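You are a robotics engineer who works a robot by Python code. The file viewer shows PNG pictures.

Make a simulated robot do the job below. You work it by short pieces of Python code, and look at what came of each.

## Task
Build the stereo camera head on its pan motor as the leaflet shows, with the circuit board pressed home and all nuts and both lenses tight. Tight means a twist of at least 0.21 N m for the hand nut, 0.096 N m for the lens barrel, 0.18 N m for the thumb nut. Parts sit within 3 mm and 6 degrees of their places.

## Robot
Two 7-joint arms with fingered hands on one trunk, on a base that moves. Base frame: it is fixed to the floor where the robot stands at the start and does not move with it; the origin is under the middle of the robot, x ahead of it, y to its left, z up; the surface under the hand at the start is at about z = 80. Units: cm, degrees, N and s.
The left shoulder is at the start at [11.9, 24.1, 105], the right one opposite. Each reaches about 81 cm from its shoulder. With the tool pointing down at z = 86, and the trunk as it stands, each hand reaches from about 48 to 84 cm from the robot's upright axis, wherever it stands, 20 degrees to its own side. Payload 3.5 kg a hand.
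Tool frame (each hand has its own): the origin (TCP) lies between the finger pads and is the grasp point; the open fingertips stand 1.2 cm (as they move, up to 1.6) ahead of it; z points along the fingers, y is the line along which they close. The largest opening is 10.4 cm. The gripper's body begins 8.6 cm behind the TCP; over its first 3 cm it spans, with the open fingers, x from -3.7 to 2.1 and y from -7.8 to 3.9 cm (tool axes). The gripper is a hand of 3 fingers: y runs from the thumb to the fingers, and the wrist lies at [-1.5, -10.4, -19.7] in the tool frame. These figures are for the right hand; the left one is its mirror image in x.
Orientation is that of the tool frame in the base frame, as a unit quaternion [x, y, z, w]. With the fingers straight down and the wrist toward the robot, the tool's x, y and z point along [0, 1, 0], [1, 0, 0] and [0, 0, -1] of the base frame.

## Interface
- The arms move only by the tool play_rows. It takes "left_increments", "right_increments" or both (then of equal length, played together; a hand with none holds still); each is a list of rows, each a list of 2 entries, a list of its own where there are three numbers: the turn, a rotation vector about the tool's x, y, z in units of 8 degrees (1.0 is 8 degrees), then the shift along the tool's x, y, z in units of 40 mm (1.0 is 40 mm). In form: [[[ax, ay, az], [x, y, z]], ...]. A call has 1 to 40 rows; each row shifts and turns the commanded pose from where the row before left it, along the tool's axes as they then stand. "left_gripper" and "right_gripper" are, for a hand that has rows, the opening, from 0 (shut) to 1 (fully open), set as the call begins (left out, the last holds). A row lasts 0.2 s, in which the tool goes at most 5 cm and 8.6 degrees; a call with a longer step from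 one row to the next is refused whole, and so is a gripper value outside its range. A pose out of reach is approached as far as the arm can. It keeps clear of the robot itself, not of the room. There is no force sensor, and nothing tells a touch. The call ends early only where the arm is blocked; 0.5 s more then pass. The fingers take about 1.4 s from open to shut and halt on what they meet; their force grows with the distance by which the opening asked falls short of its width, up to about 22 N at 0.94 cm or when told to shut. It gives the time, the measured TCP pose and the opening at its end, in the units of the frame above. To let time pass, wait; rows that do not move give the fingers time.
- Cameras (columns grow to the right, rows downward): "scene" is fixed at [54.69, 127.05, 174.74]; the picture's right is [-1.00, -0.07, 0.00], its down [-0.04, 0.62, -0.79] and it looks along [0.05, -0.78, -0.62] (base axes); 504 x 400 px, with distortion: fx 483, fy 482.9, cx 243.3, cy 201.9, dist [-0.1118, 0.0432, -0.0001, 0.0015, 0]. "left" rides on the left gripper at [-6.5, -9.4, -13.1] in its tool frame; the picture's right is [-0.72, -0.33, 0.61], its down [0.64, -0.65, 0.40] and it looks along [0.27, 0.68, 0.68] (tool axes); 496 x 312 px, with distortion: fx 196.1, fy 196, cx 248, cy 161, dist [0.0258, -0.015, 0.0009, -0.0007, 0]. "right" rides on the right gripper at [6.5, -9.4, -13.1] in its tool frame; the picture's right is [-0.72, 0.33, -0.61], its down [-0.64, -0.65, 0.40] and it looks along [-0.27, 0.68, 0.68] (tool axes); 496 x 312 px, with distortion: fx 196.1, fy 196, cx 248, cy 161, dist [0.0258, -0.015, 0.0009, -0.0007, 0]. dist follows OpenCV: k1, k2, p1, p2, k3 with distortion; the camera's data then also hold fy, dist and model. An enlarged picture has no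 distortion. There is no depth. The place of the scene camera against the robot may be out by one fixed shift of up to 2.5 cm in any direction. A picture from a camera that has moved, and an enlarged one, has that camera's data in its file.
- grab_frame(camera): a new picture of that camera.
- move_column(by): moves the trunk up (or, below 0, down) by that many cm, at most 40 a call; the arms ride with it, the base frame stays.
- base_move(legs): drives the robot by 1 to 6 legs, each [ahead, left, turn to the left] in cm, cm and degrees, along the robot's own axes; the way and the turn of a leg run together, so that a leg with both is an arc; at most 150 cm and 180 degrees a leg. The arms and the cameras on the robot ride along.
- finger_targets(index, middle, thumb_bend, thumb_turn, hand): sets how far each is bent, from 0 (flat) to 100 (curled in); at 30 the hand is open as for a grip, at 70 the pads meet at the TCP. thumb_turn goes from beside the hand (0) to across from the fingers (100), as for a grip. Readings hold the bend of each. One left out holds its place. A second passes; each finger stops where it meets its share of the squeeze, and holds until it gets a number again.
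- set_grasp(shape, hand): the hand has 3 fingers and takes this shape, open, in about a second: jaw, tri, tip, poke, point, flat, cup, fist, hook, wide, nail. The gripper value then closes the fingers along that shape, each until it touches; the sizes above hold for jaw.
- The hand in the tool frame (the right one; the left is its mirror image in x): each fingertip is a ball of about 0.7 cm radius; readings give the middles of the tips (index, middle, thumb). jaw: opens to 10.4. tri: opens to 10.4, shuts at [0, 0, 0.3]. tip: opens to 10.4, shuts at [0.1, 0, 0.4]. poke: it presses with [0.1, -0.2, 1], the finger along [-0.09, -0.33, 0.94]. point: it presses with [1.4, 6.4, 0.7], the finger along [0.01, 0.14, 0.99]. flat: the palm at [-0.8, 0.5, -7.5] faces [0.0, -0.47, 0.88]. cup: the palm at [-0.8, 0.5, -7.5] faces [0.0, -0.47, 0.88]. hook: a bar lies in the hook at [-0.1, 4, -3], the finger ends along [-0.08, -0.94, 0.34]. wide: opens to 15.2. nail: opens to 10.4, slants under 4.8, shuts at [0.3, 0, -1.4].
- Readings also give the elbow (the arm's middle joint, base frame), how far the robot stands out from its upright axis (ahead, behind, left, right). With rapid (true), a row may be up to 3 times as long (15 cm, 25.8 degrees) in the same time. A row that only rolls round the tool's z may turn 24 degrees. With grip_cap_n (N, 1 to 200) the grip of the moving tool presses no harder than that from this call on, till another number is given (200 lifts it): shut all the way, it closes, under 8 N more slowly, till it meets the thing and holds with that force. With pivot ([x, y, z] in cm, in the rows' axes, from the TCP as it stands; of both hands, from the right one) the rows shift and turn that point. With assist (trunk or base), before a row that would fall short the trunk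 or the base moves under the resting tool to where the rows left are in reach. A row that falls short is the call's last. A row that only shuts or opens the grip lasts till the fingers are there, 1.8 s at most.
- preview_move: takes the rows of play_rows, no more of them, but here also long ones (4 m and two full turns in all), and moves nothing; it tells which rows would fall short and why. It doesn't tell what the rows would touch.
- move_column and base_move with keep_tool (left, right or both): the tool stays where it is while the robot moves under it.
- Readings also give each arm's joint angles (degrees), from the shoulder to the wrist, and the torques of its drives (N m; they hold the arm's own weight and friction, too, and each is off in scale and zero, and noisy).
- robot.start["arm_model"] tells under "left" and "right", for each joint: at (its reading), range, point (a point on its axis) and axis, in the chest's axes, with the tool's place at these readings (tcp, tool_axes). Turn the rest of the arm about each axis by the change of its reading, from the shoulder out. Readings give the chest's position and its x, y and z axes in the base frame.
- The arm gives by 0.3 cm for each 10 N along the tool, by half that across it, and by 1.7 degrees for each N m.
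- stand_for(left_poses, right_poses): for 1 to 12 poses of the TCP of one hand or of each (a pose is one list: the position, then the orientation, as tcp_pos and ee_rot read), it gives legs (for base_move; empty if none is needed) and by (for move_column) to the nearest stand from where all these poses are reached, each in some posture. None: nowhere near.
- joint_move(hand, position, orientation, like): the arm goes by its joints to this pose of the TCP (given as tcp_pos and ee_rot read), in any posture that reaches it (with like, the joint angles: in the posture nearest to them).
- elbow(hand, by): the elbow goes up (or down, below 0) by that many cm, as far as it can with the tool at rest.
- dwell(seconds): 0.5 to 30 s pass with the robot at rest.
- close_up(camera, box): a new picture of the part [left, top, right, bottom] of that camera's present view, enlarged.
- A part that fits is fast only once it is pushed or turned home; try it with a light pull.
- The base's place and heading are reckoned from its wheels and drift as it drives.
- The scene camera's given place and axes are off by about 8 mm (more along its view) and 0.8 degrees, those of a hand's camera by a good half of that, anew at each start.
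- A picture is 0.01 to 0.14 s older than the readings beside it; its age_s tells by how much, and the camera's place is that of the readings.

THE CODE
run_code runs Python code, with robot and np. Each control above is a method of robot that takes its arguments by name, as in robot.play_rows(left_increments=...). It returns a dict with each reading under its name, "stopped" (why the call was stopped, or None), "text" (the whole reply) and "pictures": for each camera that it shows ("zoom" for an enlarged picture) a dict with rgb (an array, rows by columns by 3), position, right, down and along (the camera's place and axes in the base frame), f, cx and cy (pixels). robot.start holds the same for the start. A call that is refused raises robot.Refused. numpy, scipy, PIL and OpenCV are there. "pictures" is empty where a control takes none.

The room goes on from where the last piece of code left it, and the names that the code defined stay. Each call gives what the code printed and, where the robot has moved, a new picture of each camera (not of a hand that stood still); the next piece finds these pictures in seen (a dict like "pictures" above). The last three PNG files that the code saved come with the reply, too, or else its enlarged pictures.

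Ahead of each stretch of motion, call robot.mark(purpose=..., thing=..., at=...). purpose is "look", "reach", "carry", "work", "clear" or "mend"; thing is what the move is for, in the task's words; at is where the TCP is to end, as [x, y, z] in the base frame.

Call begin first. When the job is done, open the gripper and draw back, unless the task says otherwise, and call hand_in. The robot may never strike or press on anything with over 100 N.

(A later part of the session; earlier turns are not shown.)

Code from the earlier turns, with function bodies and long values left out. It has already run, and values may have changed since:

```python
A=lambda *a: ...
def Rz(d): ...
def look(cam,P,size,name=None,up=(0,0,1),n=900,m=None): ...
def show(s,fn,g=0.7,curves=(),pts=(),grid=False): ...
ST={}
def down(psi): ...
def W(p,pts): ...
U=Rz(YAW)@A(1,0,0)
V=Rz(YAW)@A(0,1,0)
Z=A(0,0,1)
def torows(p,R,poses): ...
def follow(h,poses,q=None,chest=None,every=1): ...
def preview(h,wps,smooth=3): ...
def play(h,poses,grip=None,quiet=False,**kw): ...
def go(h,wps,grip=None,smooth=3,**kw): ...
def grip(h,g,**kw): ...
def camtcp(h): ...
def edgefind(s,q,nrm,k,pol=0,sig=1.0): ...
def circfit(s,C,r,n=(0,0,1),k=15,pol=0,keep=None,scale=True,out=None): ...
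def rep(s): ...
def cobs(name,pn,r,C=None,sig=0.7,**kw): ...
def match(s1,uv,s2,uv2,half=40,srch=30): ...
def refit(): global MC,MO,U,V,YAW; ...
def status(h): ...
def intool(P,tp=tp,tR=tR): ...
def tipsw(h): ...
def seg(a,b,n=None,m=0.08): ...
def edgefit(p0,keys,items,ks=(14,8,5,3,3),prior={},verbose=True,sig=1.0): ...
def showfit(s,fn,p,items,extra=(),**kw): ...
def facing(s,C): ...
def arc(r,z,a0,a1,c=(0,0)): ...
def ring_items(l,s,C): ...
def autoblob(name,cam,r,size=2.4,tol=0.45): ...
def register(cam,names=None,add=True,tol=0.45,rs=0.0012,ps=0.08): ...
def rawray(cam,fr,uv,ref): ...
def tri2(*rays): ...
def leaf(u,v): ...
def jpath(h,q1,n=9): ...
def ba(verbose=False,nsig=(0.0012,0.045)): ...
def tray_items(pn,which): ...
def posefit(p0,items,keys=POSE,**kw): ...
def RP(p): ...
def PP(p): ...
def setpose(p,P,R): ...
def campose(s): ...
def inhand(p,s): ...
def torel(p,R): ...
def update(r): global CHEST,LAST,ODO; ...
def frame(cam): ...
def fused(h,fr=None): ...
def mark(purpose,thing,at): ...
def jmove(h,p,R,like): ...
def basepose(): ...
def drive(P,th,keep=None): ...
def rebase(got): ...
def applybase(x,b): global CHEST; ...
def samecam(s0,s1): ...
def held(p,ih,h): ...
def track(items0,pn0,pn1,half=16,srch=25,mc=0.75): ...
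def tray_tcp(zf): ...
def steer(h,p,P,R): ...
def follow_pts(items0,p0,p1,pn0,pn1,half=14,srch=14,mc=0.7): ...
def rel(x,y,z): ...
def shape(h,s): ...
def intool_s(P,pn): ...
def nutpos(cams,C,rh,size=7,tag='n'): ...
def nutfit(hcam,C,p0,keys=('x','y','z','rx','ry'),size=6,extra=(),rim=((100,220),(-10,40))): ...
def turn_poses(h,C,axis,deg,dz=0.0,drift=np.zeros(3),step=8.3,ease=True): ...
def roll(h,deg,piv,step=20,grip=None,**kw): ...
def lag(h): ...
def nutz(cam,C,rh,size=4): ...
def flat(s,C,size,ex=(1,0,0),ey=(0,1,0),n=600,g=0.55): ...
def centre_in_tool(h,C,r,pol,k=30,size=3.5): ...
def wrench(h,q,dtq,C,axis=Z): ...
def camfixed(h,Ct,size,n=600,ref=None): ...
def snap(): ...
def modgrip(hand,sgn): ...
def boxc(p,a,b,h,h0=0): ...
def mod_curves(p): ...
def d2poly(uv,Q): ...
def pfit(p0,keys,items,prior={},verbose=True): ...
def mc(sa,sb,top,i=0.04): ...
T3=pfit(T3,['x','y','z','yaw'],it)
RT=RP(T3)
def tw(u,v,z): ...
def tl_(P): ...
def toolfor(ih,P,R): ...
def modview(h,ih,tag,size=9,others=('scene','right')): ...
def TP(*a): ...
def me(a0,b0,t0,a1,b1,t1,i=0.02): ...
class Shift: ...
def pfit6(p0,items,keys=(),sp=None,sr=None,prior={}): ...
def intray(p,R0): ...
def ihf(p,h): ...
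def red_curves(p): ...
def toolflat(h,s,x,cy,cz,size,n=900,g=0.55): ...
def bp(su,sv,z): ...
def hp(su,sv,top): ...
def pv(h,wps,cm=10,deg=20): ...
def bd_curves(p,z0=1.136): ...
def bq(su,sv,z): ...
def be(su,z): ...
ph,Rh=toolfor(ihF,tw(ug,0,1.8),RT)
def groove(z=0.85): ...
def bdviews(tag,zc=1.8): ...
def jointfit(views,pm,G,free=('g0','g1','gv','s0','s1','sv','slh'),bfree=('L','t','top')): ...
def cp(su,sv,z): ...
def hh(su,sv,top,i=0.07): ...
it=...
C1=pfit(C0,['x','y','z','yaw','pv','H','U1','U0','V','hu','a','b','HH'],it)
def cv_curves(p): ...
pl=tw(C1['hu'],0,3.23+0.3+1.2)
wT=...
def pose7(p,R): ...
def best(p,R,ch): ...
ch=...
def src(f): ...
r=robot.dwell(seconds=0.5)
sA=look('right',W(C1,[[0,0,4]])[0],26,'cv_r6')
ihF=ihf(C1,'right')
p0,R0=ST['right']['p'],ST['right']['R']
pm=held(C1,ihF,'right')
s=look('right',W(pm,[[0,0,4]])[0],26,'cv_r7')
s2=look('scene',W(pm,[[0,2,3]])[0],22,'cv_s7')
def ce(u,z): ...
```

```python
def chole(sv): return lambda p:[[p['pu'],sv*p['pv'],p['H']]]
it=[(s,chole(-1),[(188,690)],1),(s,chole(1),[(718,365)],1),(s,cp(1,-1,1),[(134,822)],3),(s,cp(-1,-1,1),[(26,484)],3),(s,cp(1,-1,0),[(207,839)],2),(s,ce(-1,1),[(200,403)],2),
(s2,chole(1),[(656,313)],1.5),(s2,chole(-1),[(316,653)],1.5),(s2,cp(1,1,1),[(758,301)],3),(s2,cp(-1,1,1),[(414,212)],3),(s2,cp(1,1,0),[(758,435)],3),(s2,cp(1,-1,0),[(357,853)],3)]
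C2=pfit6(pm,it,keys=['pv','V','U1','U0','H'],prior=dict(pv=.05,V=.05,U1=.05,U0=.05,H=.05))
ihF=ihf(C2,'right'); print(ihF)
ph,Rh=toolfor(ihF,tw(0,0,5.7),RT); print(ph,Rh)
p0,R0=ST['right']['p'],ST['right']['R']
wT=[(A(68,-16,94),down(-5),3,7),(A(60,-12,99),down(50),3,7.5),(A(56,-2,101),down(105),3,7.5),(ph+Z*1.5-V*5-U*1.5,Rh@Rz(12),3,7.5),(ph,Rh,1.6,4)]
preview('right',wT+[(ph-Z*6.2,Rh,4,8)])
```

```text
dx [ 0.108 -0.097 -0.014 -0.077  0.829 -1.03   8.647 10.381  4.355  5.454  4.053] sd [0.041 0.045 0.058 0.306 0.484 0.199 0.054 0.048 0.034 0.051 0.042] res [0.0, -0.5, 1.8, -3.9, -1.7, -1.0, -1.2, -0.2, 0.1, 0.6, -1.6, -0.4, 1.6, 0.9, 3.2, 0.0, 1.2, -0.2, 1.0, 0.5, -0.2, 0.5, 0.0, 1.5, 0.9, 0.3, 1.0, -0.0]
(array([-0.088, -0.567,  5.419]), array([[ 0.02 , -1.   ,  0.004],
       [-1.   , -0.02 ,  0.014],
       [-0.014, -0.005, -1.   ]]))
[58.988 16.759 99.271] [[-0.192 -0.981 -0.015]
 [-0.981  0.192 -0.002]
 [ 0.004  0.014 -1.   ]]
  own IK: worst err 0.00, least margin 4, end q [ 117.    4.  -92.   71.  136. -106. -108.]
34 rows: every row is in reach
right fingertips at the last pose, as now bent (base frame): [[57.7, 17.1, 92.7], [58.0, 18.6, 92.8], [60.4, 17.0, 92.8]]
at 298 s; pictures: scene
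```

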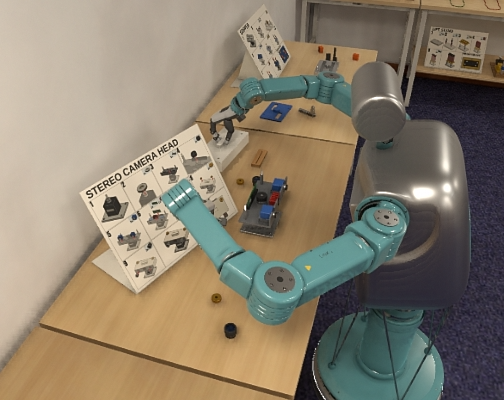

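```python
go('right',wT)
def cvviews(tag):
    for cam,n in (('left',['sFL','sBL','tnL']),('right',['sBR','sFR','sBL'])):
        try: register(cam,n)
        except Exception as e: print(e)
    pm=held(C2,ihF,'right'); intray(pm,RT)
    c=0.5*(W(pm,[[0,0,2]])[0]+tw(0,0,2))
    s=look('right',c,28,tag+'_r'); show(s,'a.png',grid=True,g=0.7,curves=cv_curves(pm))
    s2=look('scene',c,22,tag+'_s'); show(s2,'b.png',grid=True,g=0.7,curves=cv_curves(pm))
    s3=look('left',c,22,tag+'_l'); show(s3,'c.png',grid=True,g=0.7,curves=cv_curves(pm))
    return pm,s,s2,s3
pm,s,s2,s3=cvviews('cv8')
```

```text
right t=304.7 stop=None cmd=[58.988 16.759 99.271] real-cmd=[-0.143  0.258  0.048] rot=[-0.164 -0.099  0.169] gap=1.34 bend=[66.0, 67.0, 64.0, 100.0]
   tips=[[0.47, 1.34, 0.45], [-1.19, 1.26, 0.31], [0.12, -1.45, 0.31]] q=[ 118.8    2.   -81.5   66.4  136.2 -115.7 -101.4] tq=[15.92  1.32  7.23 -0.44  0.5  -0.22  0.08]
register l121 shift [-0.036 -0.043  0.004] rot [-0.015 -0.    -0.055] {'sFL': [0.01, 0.01], 'sBL': [0.0, -0.01], 'tnL': [0.0, -0.01]}
register r122 shift [-0.014 -0.02  -0.051] rot [-0.021  0.006 -0.038] {'sBR': [0.01, -0.04], 'sBL': [0.01, 0.03]}
in tray [-0.182  0.21   5.749] rot (about u,v,z) [-0.139 -0.132  0.169]
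at 305 s; pictures: scene, right, a.png, b.png, c.png
```

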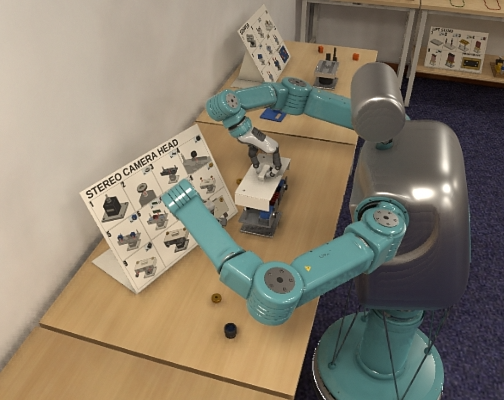

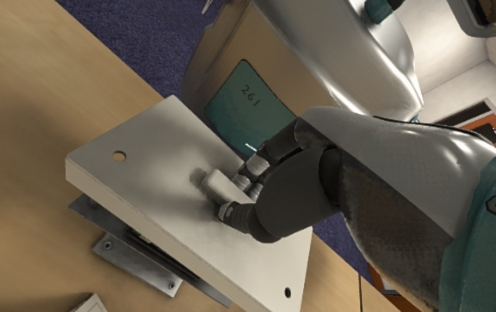

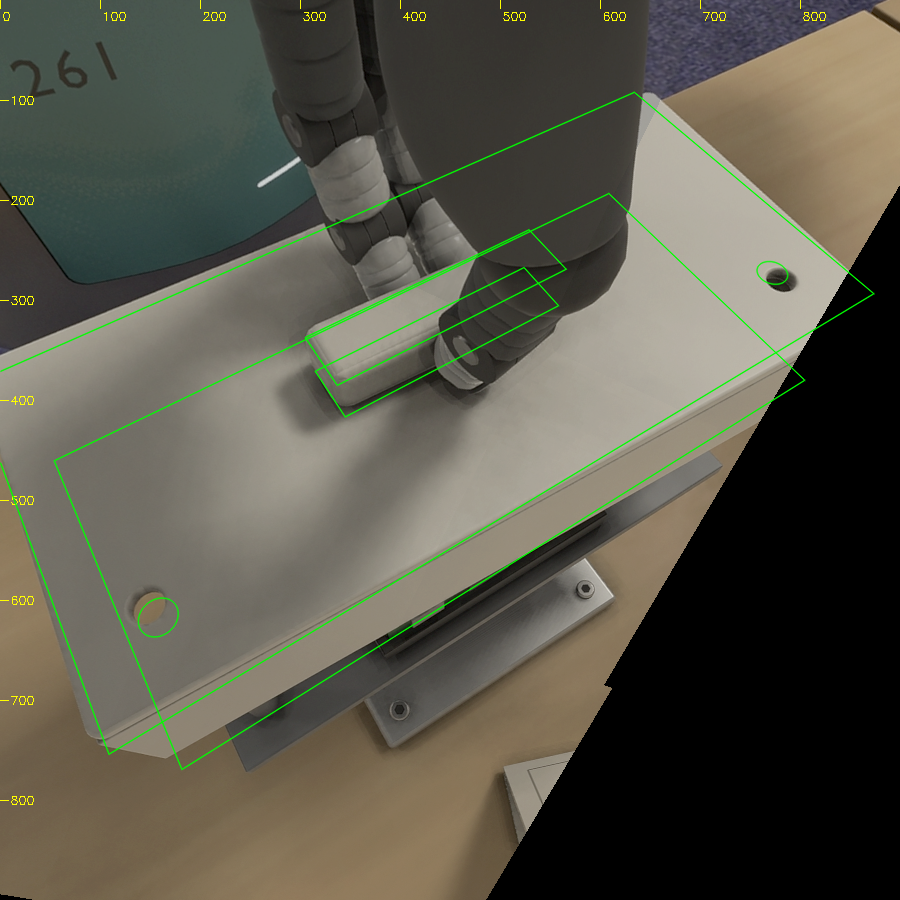

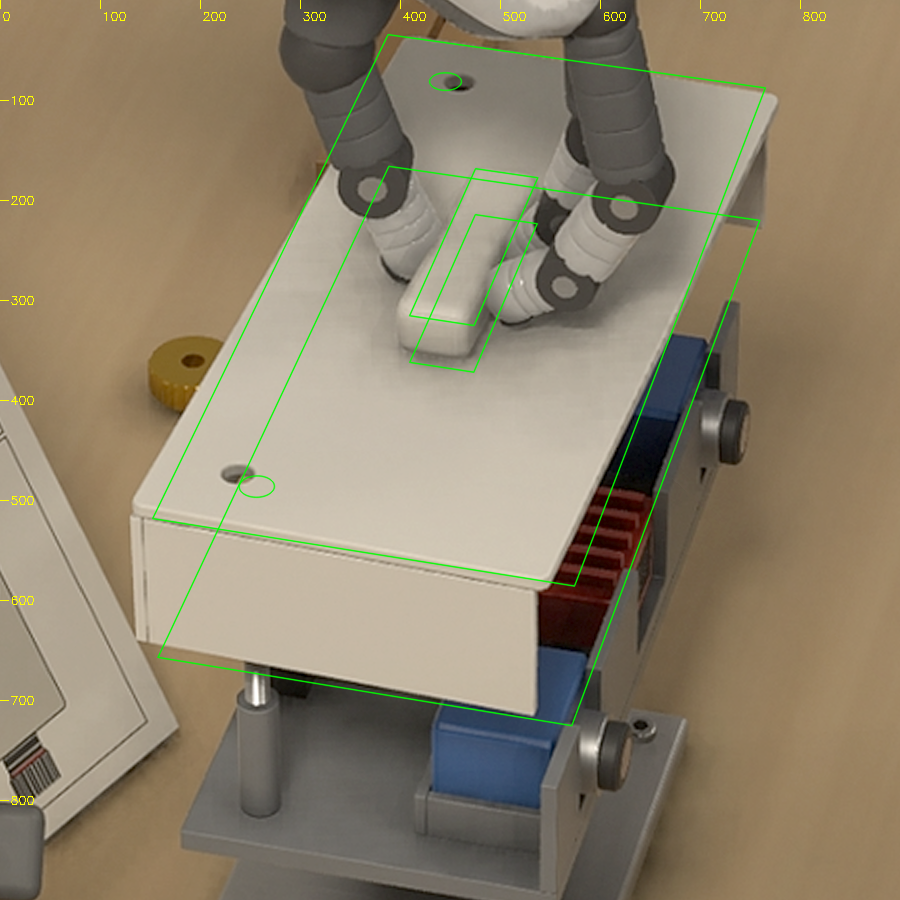

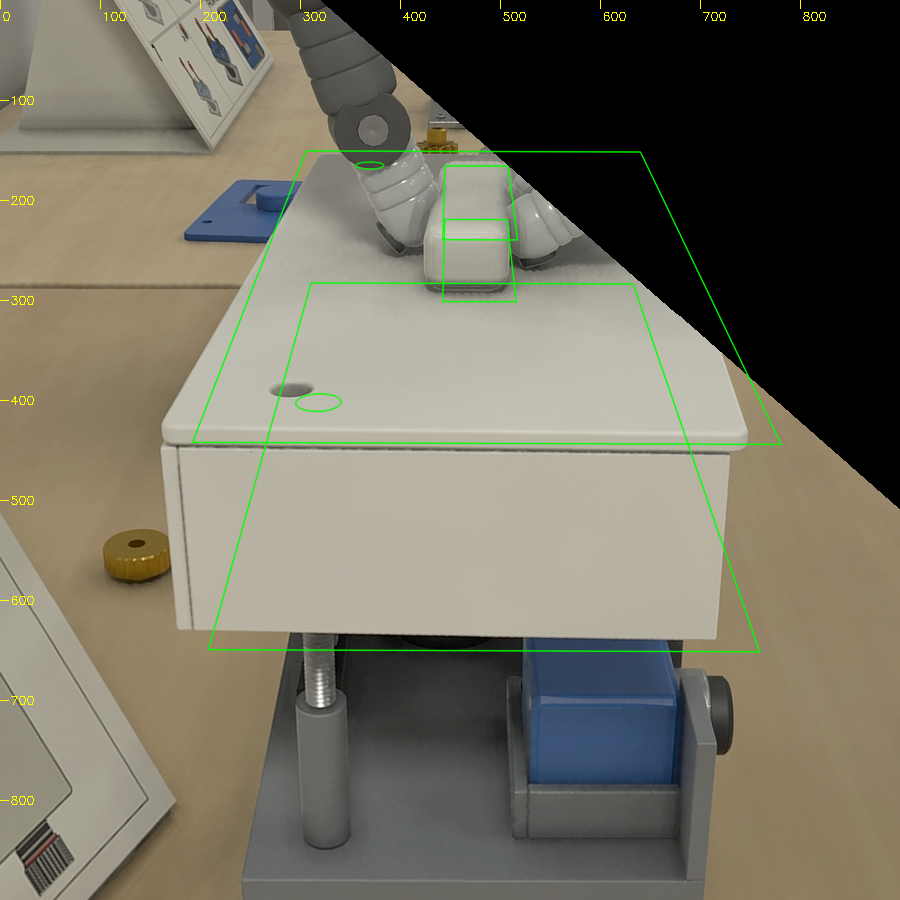

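```python
cw=lambda sv:(lambda p:[[-p['Uw'],sv*p['V'],0]])
pm=dict(pm,Uw=5.18)
it=[(s,chole(-1),[(148,605)],1.5),(s,chole(1),[(780,278)],1.5),(s,cp(1,-1,1),[(88,739)],4),(s,cp(1,-1,0),[(166,758)],2),(s,cp(-1,1,1),[(651,90)],3),(s,ce(-1,1),[(150,297)],2),(s,ce(1,0),[(500,571),(750,428)],2),
(s2,chole(1),[(237,474)],1.2),(s2,chole(-1),[(459,83)],1.2),(s2,cp(1,1,1),[(131,503)],3),(s2,cp(-1,1,1),[(551,581)],3),(s2,cp(-1,-1,1),[(780,94)],3),(s2,cp(1,-1,1),[(402,37)],3),(s2,cp(1,1,0),[(136,640)],2),(s2,cw(1),[(537,715)],2),
(s3,chole(1),[(291,389)],1),(s3,cp(1,1,1),[(161,428)],3),(s3,cp(-1,1,1),[(749,431)],3),(s3,cp(1,1,0),[(177,629)],1.5),(s3,cw(1),[(716,639)],1.5),(s3,cp(1,-1,1),[(317,153)],3)]
C3=pfit6(pm,it,keys=['pv','V','U1','U0','H','Uw'],prior=dict(pv=.04,V=.05,U1=.05,U0=.05,H=.05,Uw=.1)); intray(C3,RT)
print(tl_(W(C3,[[2.4,C3['pv'],3.75],[2.4,-C3['pv'],3.75]])), T3['pu'],T3['pv'])
```

```text
dx [ 0.039  0.023  0.194  0.889  0.405 -2.681  8.632 10.385  4.392  5.465  3.944  5.164] sd [0.019 0.027 0.034 0.126 0.191 0.081 0.024 0.029 0.023 0.031 0.03  0.034] res [0.1, -1.2, -2.1, -2.5, -1.1, -0.9, -1.0, 0.6, -0.6, -0.2, 0.4, 0.8, -0.0, -1.0, 1.1, 0.0, 0.5, 0.3, 0.4, 1.1, 1.1, 0.2, -0.2, -0.8, 0.7, -0.2, 0.7, 1.6, 0.7, -0.7, -0.3, 0.9, 0.6, -0.7, -1.0, -0.3, -0.6, -0.8, -1.0, -0.8, 0.3, -0.4, 0.1, 0.7, 0.2, -2.2, -0.2]
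in tray [-0.149  0.241  5.943] rot (about u,v,z) [ 0.642  0.454 -2.512]
[[ 2.656  8.716  9.768]
 [ 1.898 -8.53   9.578]] 2.386831831472769 8.62039174950537
at 305 s; pictures: none, as the robot has not moved
```

```python
C2=dict(C3); ihF=ihf(C3,'right')
pa,Ra=steer('right',C3,tw(-0.013,0,4.7),RT); pb,Rb=steer('right',C3,tw(-0.013,0,3.55),RT)
go('right',[(pa,Ra,0.45,1.2),(pb,Rb,0.4,1)])
pm,s,s2,s3=cvviews('cv9')
```

```text
right t=306.6 stop=None cmd=[59.051 16.543 96.879] real-cmd=[-0.151  0.17   0.028] rot=[-0.114 -0.156  0.353] gap=1.34 bend=[66.0, 66.0, 64.0, 100.0]
   tips=[[0.47, 1.34, 0.45], [-1.19, 1.26, 0.31], [0.04, -1.4, 0.22]] q=[ 119.4    2.5  -87.6   68.5  136.8 -112.7 -106.6] tq=[15.56  1.2   6.88 -0.73  0.51 -0.28  0.05]
register l123 shift [ 0.018 -0.014 -0.008] rot [-0.    -0.019 -0.035] {'sFL': [0.01, 0.01], 'sBL': [-0.0, -0.01], 'tnL': [0.0, -0.01]}
register r124 shift [ 0.021 -0.003 -0.067] rot [-0.016 -0.009 -0.033] {'sBR': [0.01, -0.02], 'sBL': [0.01, 0.03]}
in tray [ 0.01  -0.072  3.535] rot (about u,v,z) [ 0.056 -0.041  0.184]
at 307 s; pictures: scene, right, a.png, b.png, c.png
```

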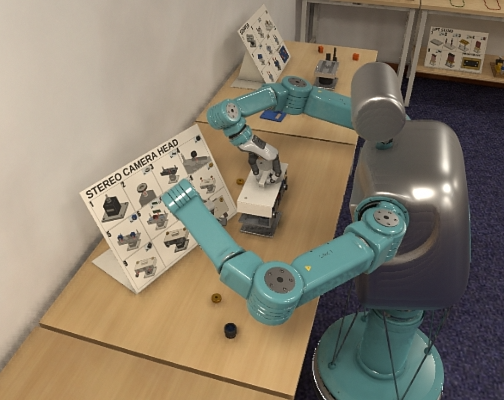

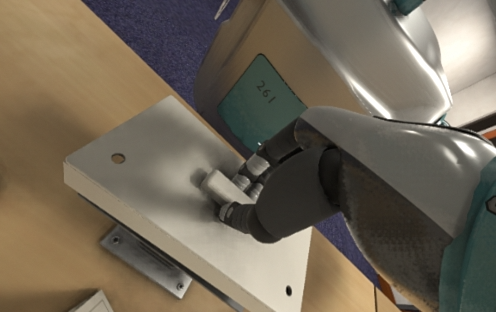

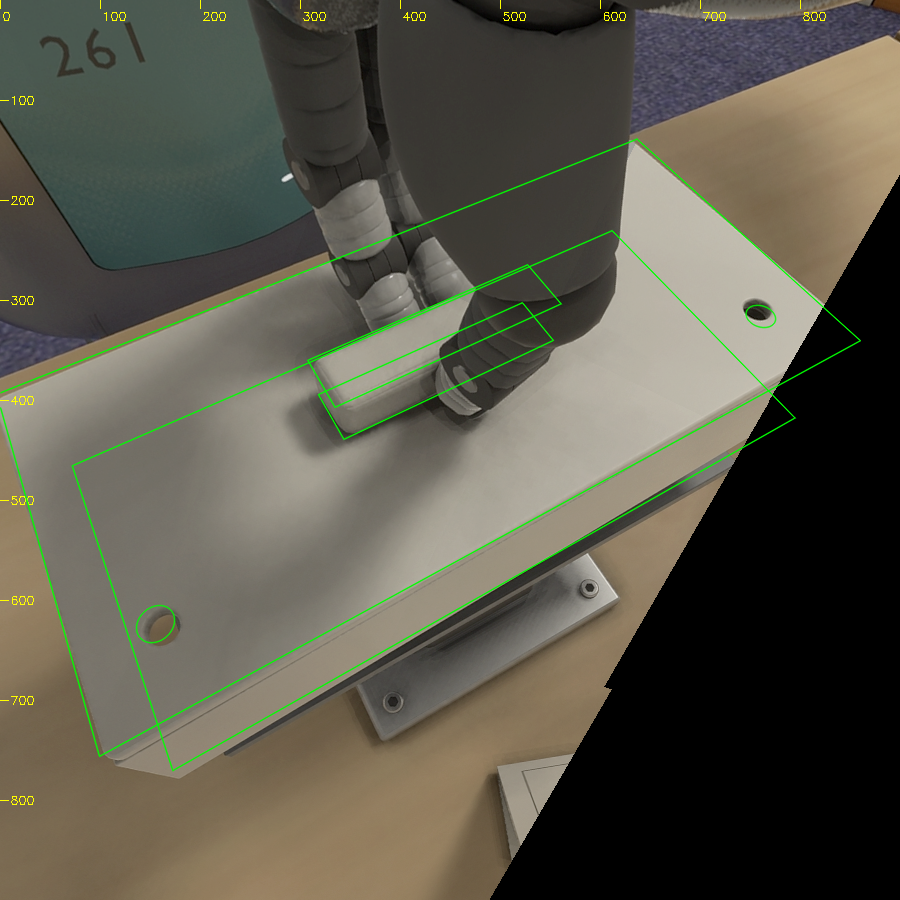

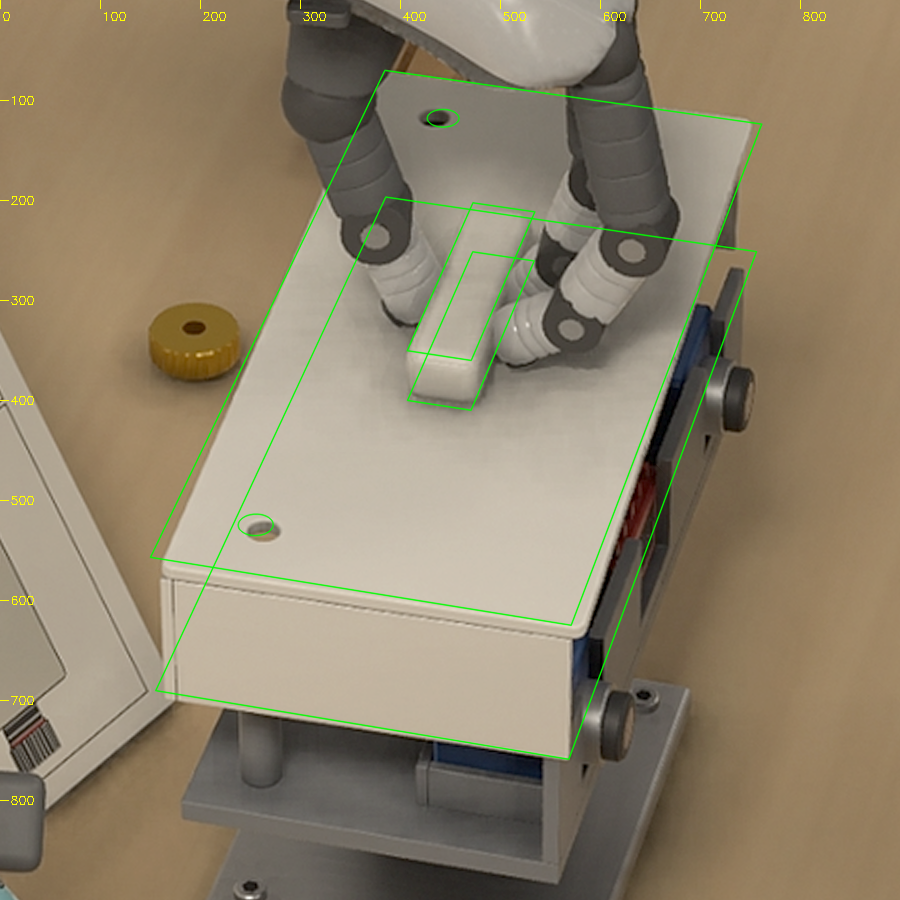

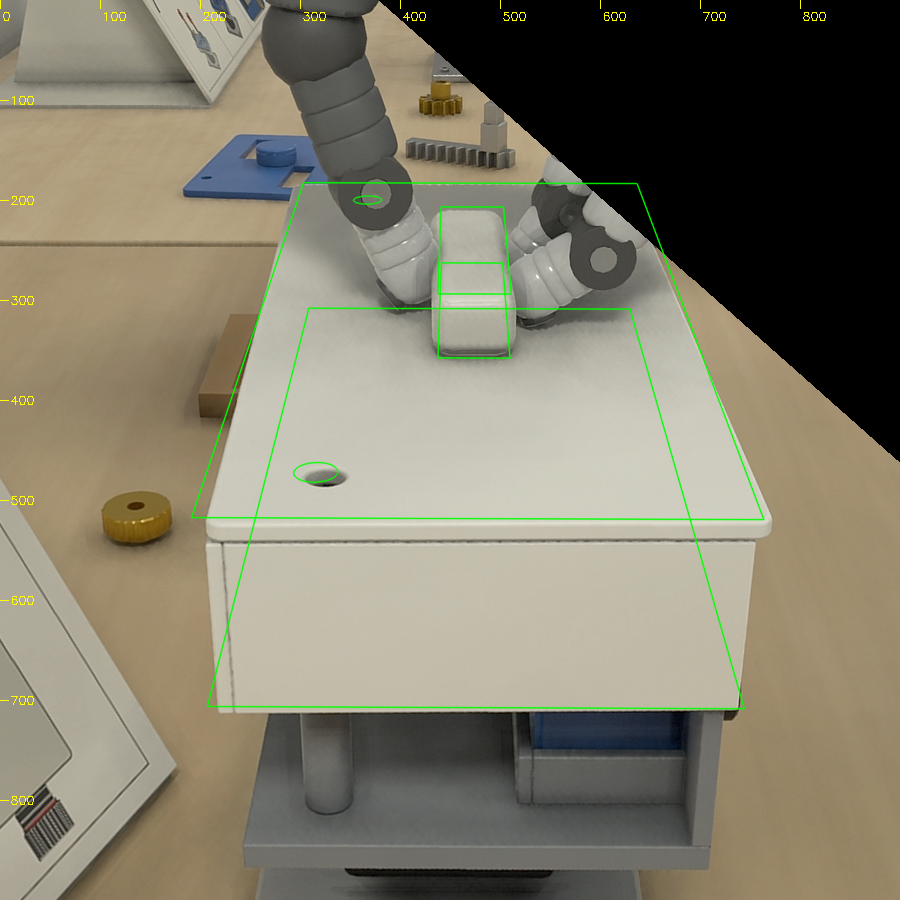

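```python
it=[(s,chole(-1),[(158,626)],1.5),(s,chole(1),[(757,310)],1.5),(s,cp(1,-1,0),[(180,779)],2),(s,cp(-1,1,1),[(634,140)],3),(s,ce(1,0),[(500,592),(740,444)],2),
(s2,chole(1),[(263,530)],1.2),(s2,chole(-1),[(435,118)],1.2),(s2,cp(1,1,1),[(159,564)],3),(s2,cp(-1,1,1),[(587,627)],3),(s2,cp(-1,-1,1),[(754,120)],3),(s2,cp(1,-1,1),[(380,71)],3),(s2,cp(1,1,0),[(163,697)],2),(s2,cw(1),[(570,759)],2),
(s3,chole(1),[(325,476)],1),(s3,cp(1,1,1),[(205,521)],3),(s3,cp(-1,1,1),[(772,523)],3),(s3,cp(1,1,0),[(219,712)],1.5),(s3,cw(1),[(739,710)],1.5)]
C3=pfit6(pm,it); intray(C3,RT)
print(tl_(W(C3,[[2.4,C3['pv'],3.65],[2.4,-C3['pv'],3.65],[-5.16,10.1,0],[-5.16,-10.1,0],[4.1,10,0],[4.1,-10,0]])))
```

```text
dx [ 0.007  0.014 -0.022 -0.343 -0.261  1.238] sd [0.017 0.023 0.023 0.111 0.178 0.088] res [-1.9, -1.1, 0.2, -0.6, 0.5, 1.3, 1.5, 0.6, 2.9, 0.7, 0.1, 0.3, -0.3, 0.4, 0.1, 0.2, 1.7, -0.2, 0.0, -0.3, 1.6, 0.4, -0.1, 0.4, 2.1, 0.1, -1.3, -0.4, 0.2, -0.7, -1.3, 0.3, 0.5, 0.2, 0.7, 0.3]
in tray [ 0.014 -0.058  3.513] rot (about u,v,z) [-0.224 -0.367  1.422]
[[  2.175   8.645   7.144]
 [  2.604  -8.613   7.213]
 [ -5.395   9.911   3.44 ]
 [ -4.894 -10.282   3.52 ]
 [  3.865  10.041   3.499]
 [  4.361  -9.953   3.579]]
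at 307 s; pictures: none, as the robot has not moved
```

```python
ihF=ihf(C3,'right')
pa,Ra=steer('right',C3,tw(-0.013,0.0,3.45),RT@Rz(0.3))
go('right',[(pa,Ra,0.05,0.3)])
pm,s,s2,s3=cvviews('cv10')
```

```text
right t=308.1 stop=None cmd=[59.063 16.586 96.818] real-cmd=[-0.176  0.102  0.061] rot=[-0.012  0.09   0.406] gap=1.34 bend=[66.0, 66.0, 64.0, 100.0]
   tips=[[0.47, 1.34, 0.45], [-1.19, 1.26, 0.31], [0.04, -1.4, 0.22]] q=[ 119.     2.8  -87.4   68.3  137.2 -112.4 -106. ] tq=[15.96  1.72  6.87 -0.58  0.56 -0.27  0.07]
register l125 shift [ 0.02 -0.02 -0.01] rot [-0.001 -0.02  -0.041] {'sFL': [0.01, 0.01], 'sBL': [0.0, -0.01], 'tnL': [0.0, -0.01]}
register r126 shift [ 0.013  0.048 -0.061] rot [ 0.004 -0.006 -0.03 ] {'sBR': [0.02, -0.02], 'sBL': [0.01, 0.02]}
in tray [-0.049 -0.07   3.479] rot (about u,v,z) [0.048 0.262 0.352]
at 308 s; pictures: scene, a.png, b.png, c.png
```

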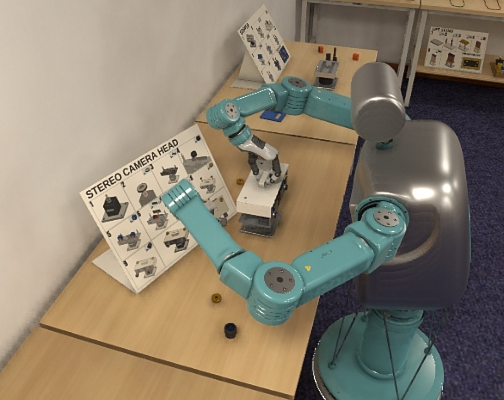

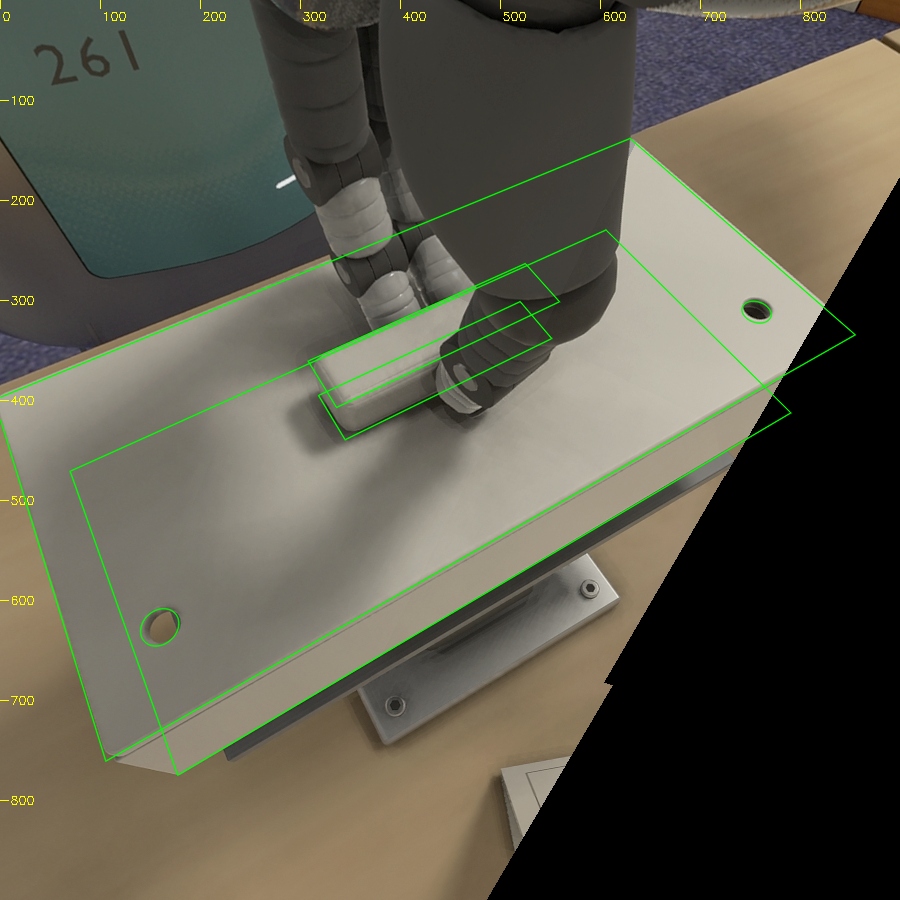

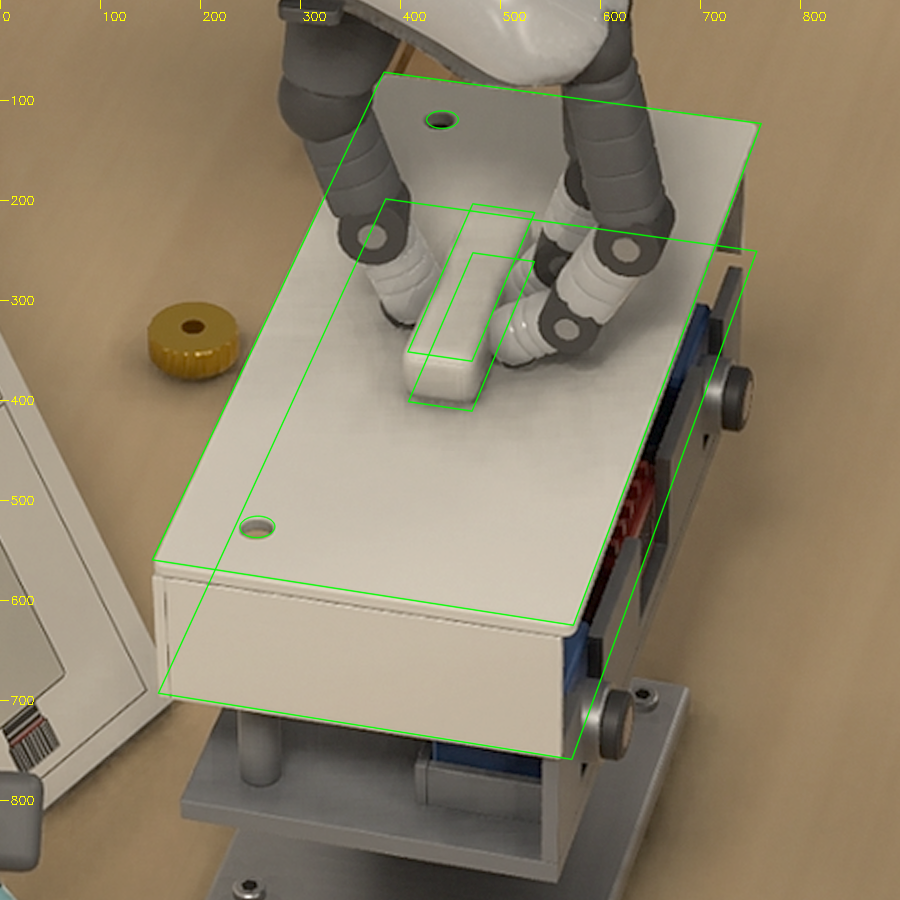

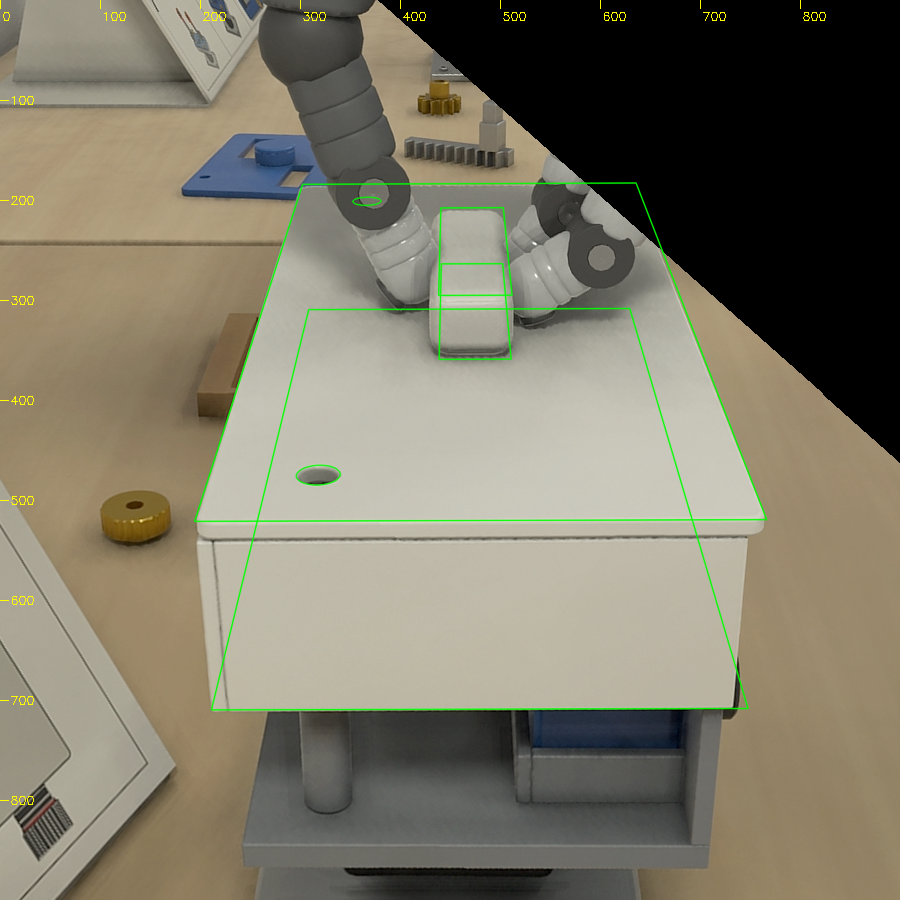

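```python
pa,Ra=steer('right',pm,tw(-0.013,0.02,3.38),RT@Rz(0.1)); pb,Rb=steer('right',pm,tw(-0.013,0.02,1.5),RT@Rz(0.1))
go('right',[(pa,Ra,0.08,0.3),(pa-Z*0.5,Ra,0.18,0.3),(pb,Rb,0.3,0.3)])
pm,s,s2,s3=cvviews('cv11')
print(tl_(W(pm,[[2.4,pm['pv'],3.65],[2.4,-pm['pv'],3.65]])))
```

```text
right t=311.0 stop=None cmd=[59.095 16.677 94.837] real-cmd=[-0.158  0.099  0.062] rot=[ 0.116 -0.119  0.218] gap=1.34 bend=[66.0, 66.0, 64.0, 100.0]
   tips=[[0.47, 1.34, 0.45], [-1.19, 1.26, 0.31], [-0.12, -1.38, 0.25]] q=[ 117.5    3.5  -89.    70.3  135.9 -109.6 -106.5] tq=[15.6   1.18  6.88 -0.73  0.57 -0.26  0.05]
register l127 shift [-0.025 -0.017 -0.059] rot [ 0.019 -0.009 -0.062] {'sFL': [0.01, 0.01], 'sBL': [0.0, -0.01], 'tnL': [0.0, -0.01]}
register r128 shift [-0.029  0.05  -0.075] rot [ 0.001  0.009 -0.024] {'sBR': [0.02, -0.02], 'sBL': [0.0, 0.03]}
in tray [0.022 0.033 1.505] rot (about u,v,z) [ 0.172 -0.177 -0.088]
[[ 2.424  8.65   5.188]
 [ 2.397 -8.613  5.136]]
at 311 s; pictures: scene, right, a.png, b.png, c.png
```

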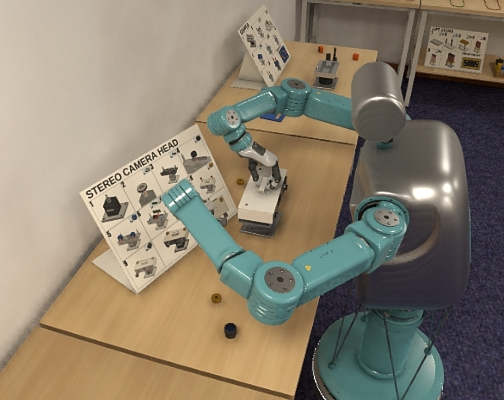

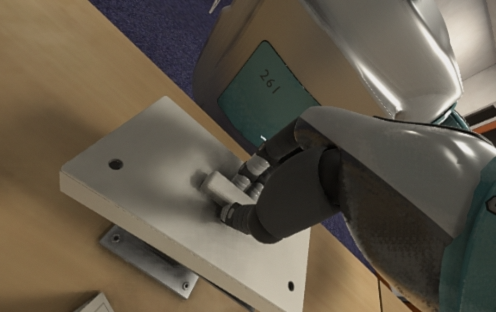

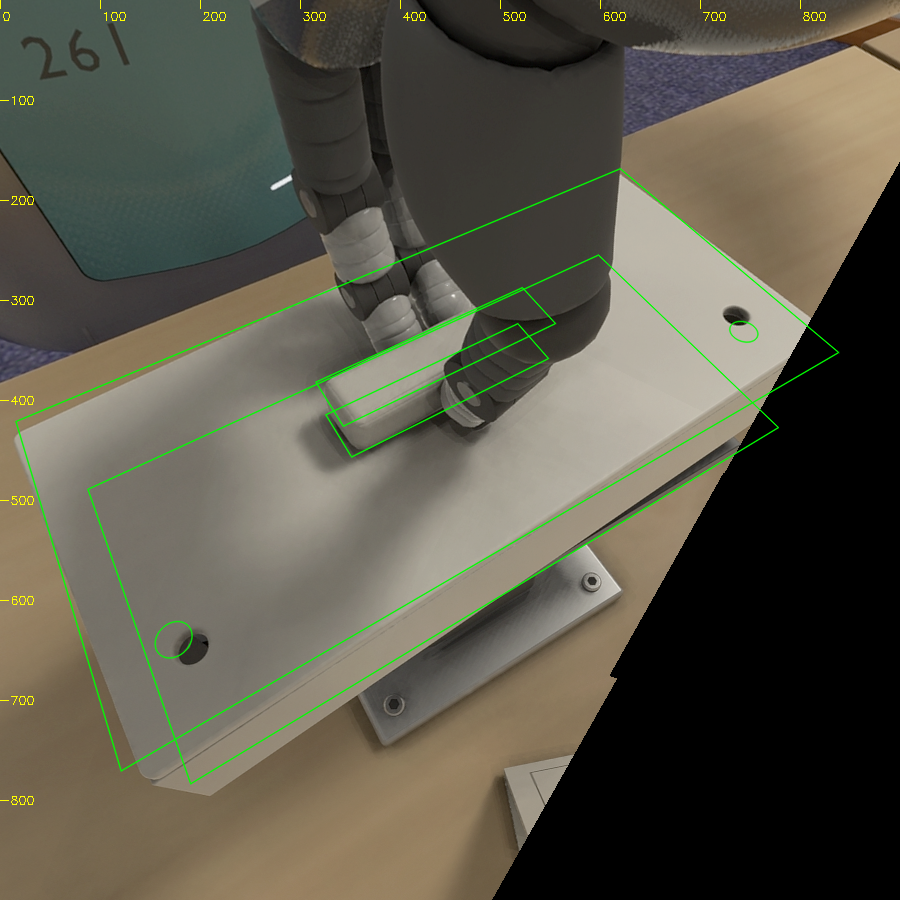

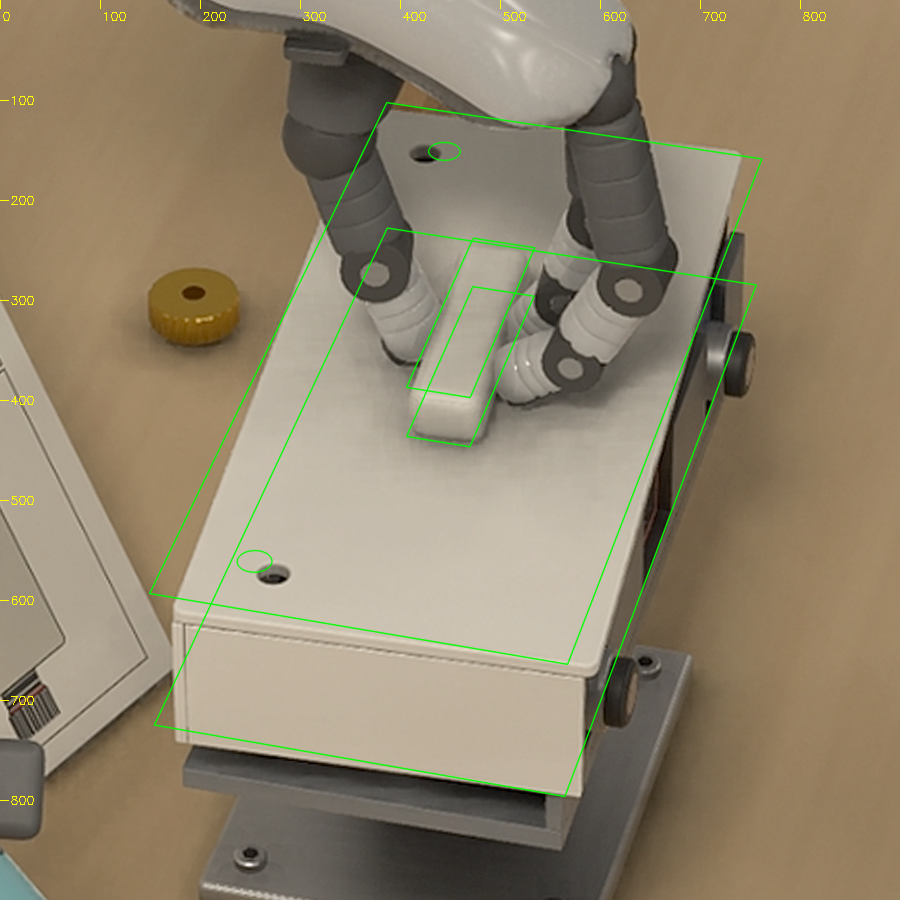

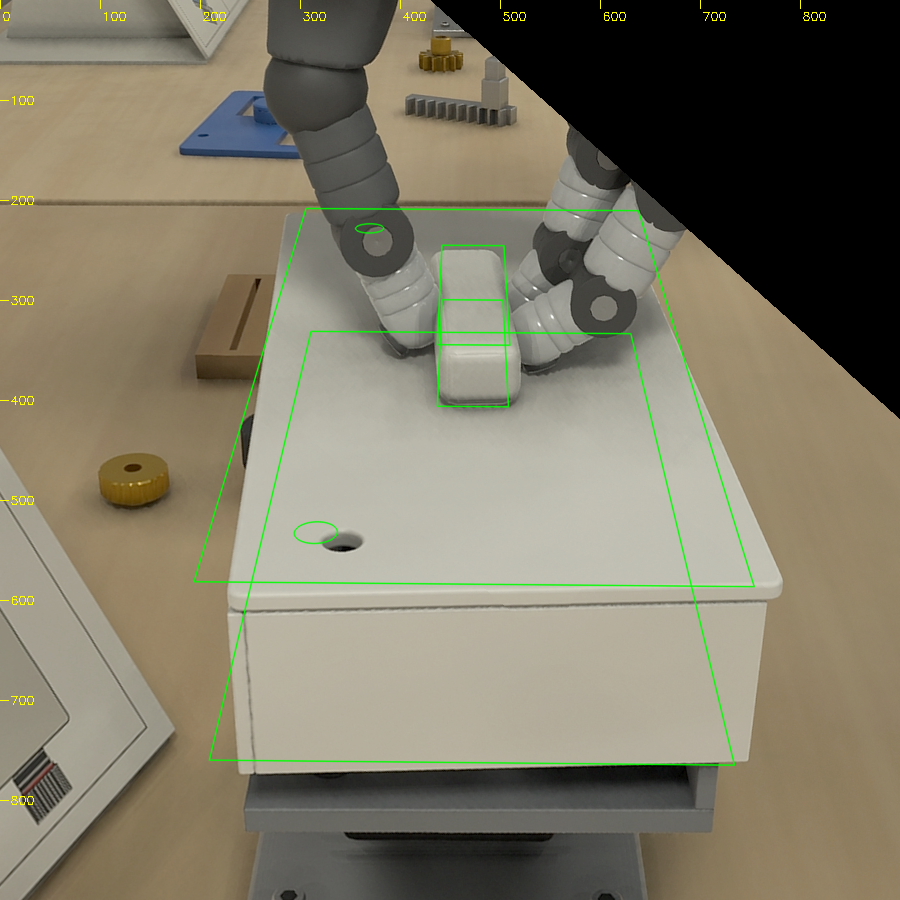

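```python
it=[(s,chole(-1),[(190,647)],1.5),(s,chole(1),[(736,315)],1.5),(s,cp(1,-1,0),[(210,796)],2),(s,cp(-1,-1,1),[(12,435)],3),
(s2,chole(1),[(274,574)],1.2),(s2,chole(-1),[(425,154)],1.2),(s2,cp(1,1,1),[(171,604)],3),(s2,cp(-1,1,1),[(600,666)],3),(s2,cp(-1,-1,1),[(741,151)],3),(s2,cp(1,1,0),[(176,741)],2),(s2,cw(1),[(581,796)],2),
(s3,chole(1),[(342,541)],1),(s3,cp(1,1,1),[(227,592)],3),(s3,cp(-1,1,1),[(783,579)],3),(s3,cp(1,1,0),[(240,773)],1.5),(s3,cw(1),[(749,761)],1.5),(s3,cp(1,-1,1),[(285,213)],3)]
C3=pfit6(pm,it); intray(C3,RT)
print(tl_(W(C3,[[2.4,C3['pv'],3.65],[2.4,-C3['pv'],3.65],[-4.5,10.1,0],[-5.16,-10.1,0],[4.1,10,0],[4.1,-10,0]])))
sz=look('right',W(C3,[[-0.5,0,4.8]])[0],8,'cv_z'); show(sz,'a.png',g=0.6)
sz2=look('left',tw(-4.5,10,1.5),6,'cv_z2'); show(sz2,'b.png',g=0.6)
sz3=look('scene',tw(-4.5,-9,2.5),7,'cv_z3'); show(sz3,'c.png',g=0.6)
```

```text
dx [-0.027  0.127 -0.002 -0.245 -0.001  3.159] sd [0.016 0.022 0.023 0.115 0.185 0.082] res [-0.7, -0.8, -0.1, -1.3, -0.4, 0.9, -0.3, -0.6, 0.5, 1.3, -0.3, 0.5, -0.1, -1.5, 1.4, 0.3, -0.5, 0.0, 0.2, 0.6, 0.7, 0.6, -1.2, 0.2, 0.1, -0.9, -1.3, -1.4, -0.1, -0.3, -0.1, 0.2, -0.6, 0.8]
in tray [-0.031  0.152  1.503] rot (about u,v,z) [-0.063 -0.226  3.072]
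[[  1.888   8.903   5.152]
 [  2.813  -8.335   5.172]
 [ -5.066   9.996   1.473]
 [ -4.642 -10.21    1.495]
 [  3.527  10.357   1.507]
 [  4.599  -9.614   1.531]]
at 311 s; pictures: a.png, b.png, c.png
```

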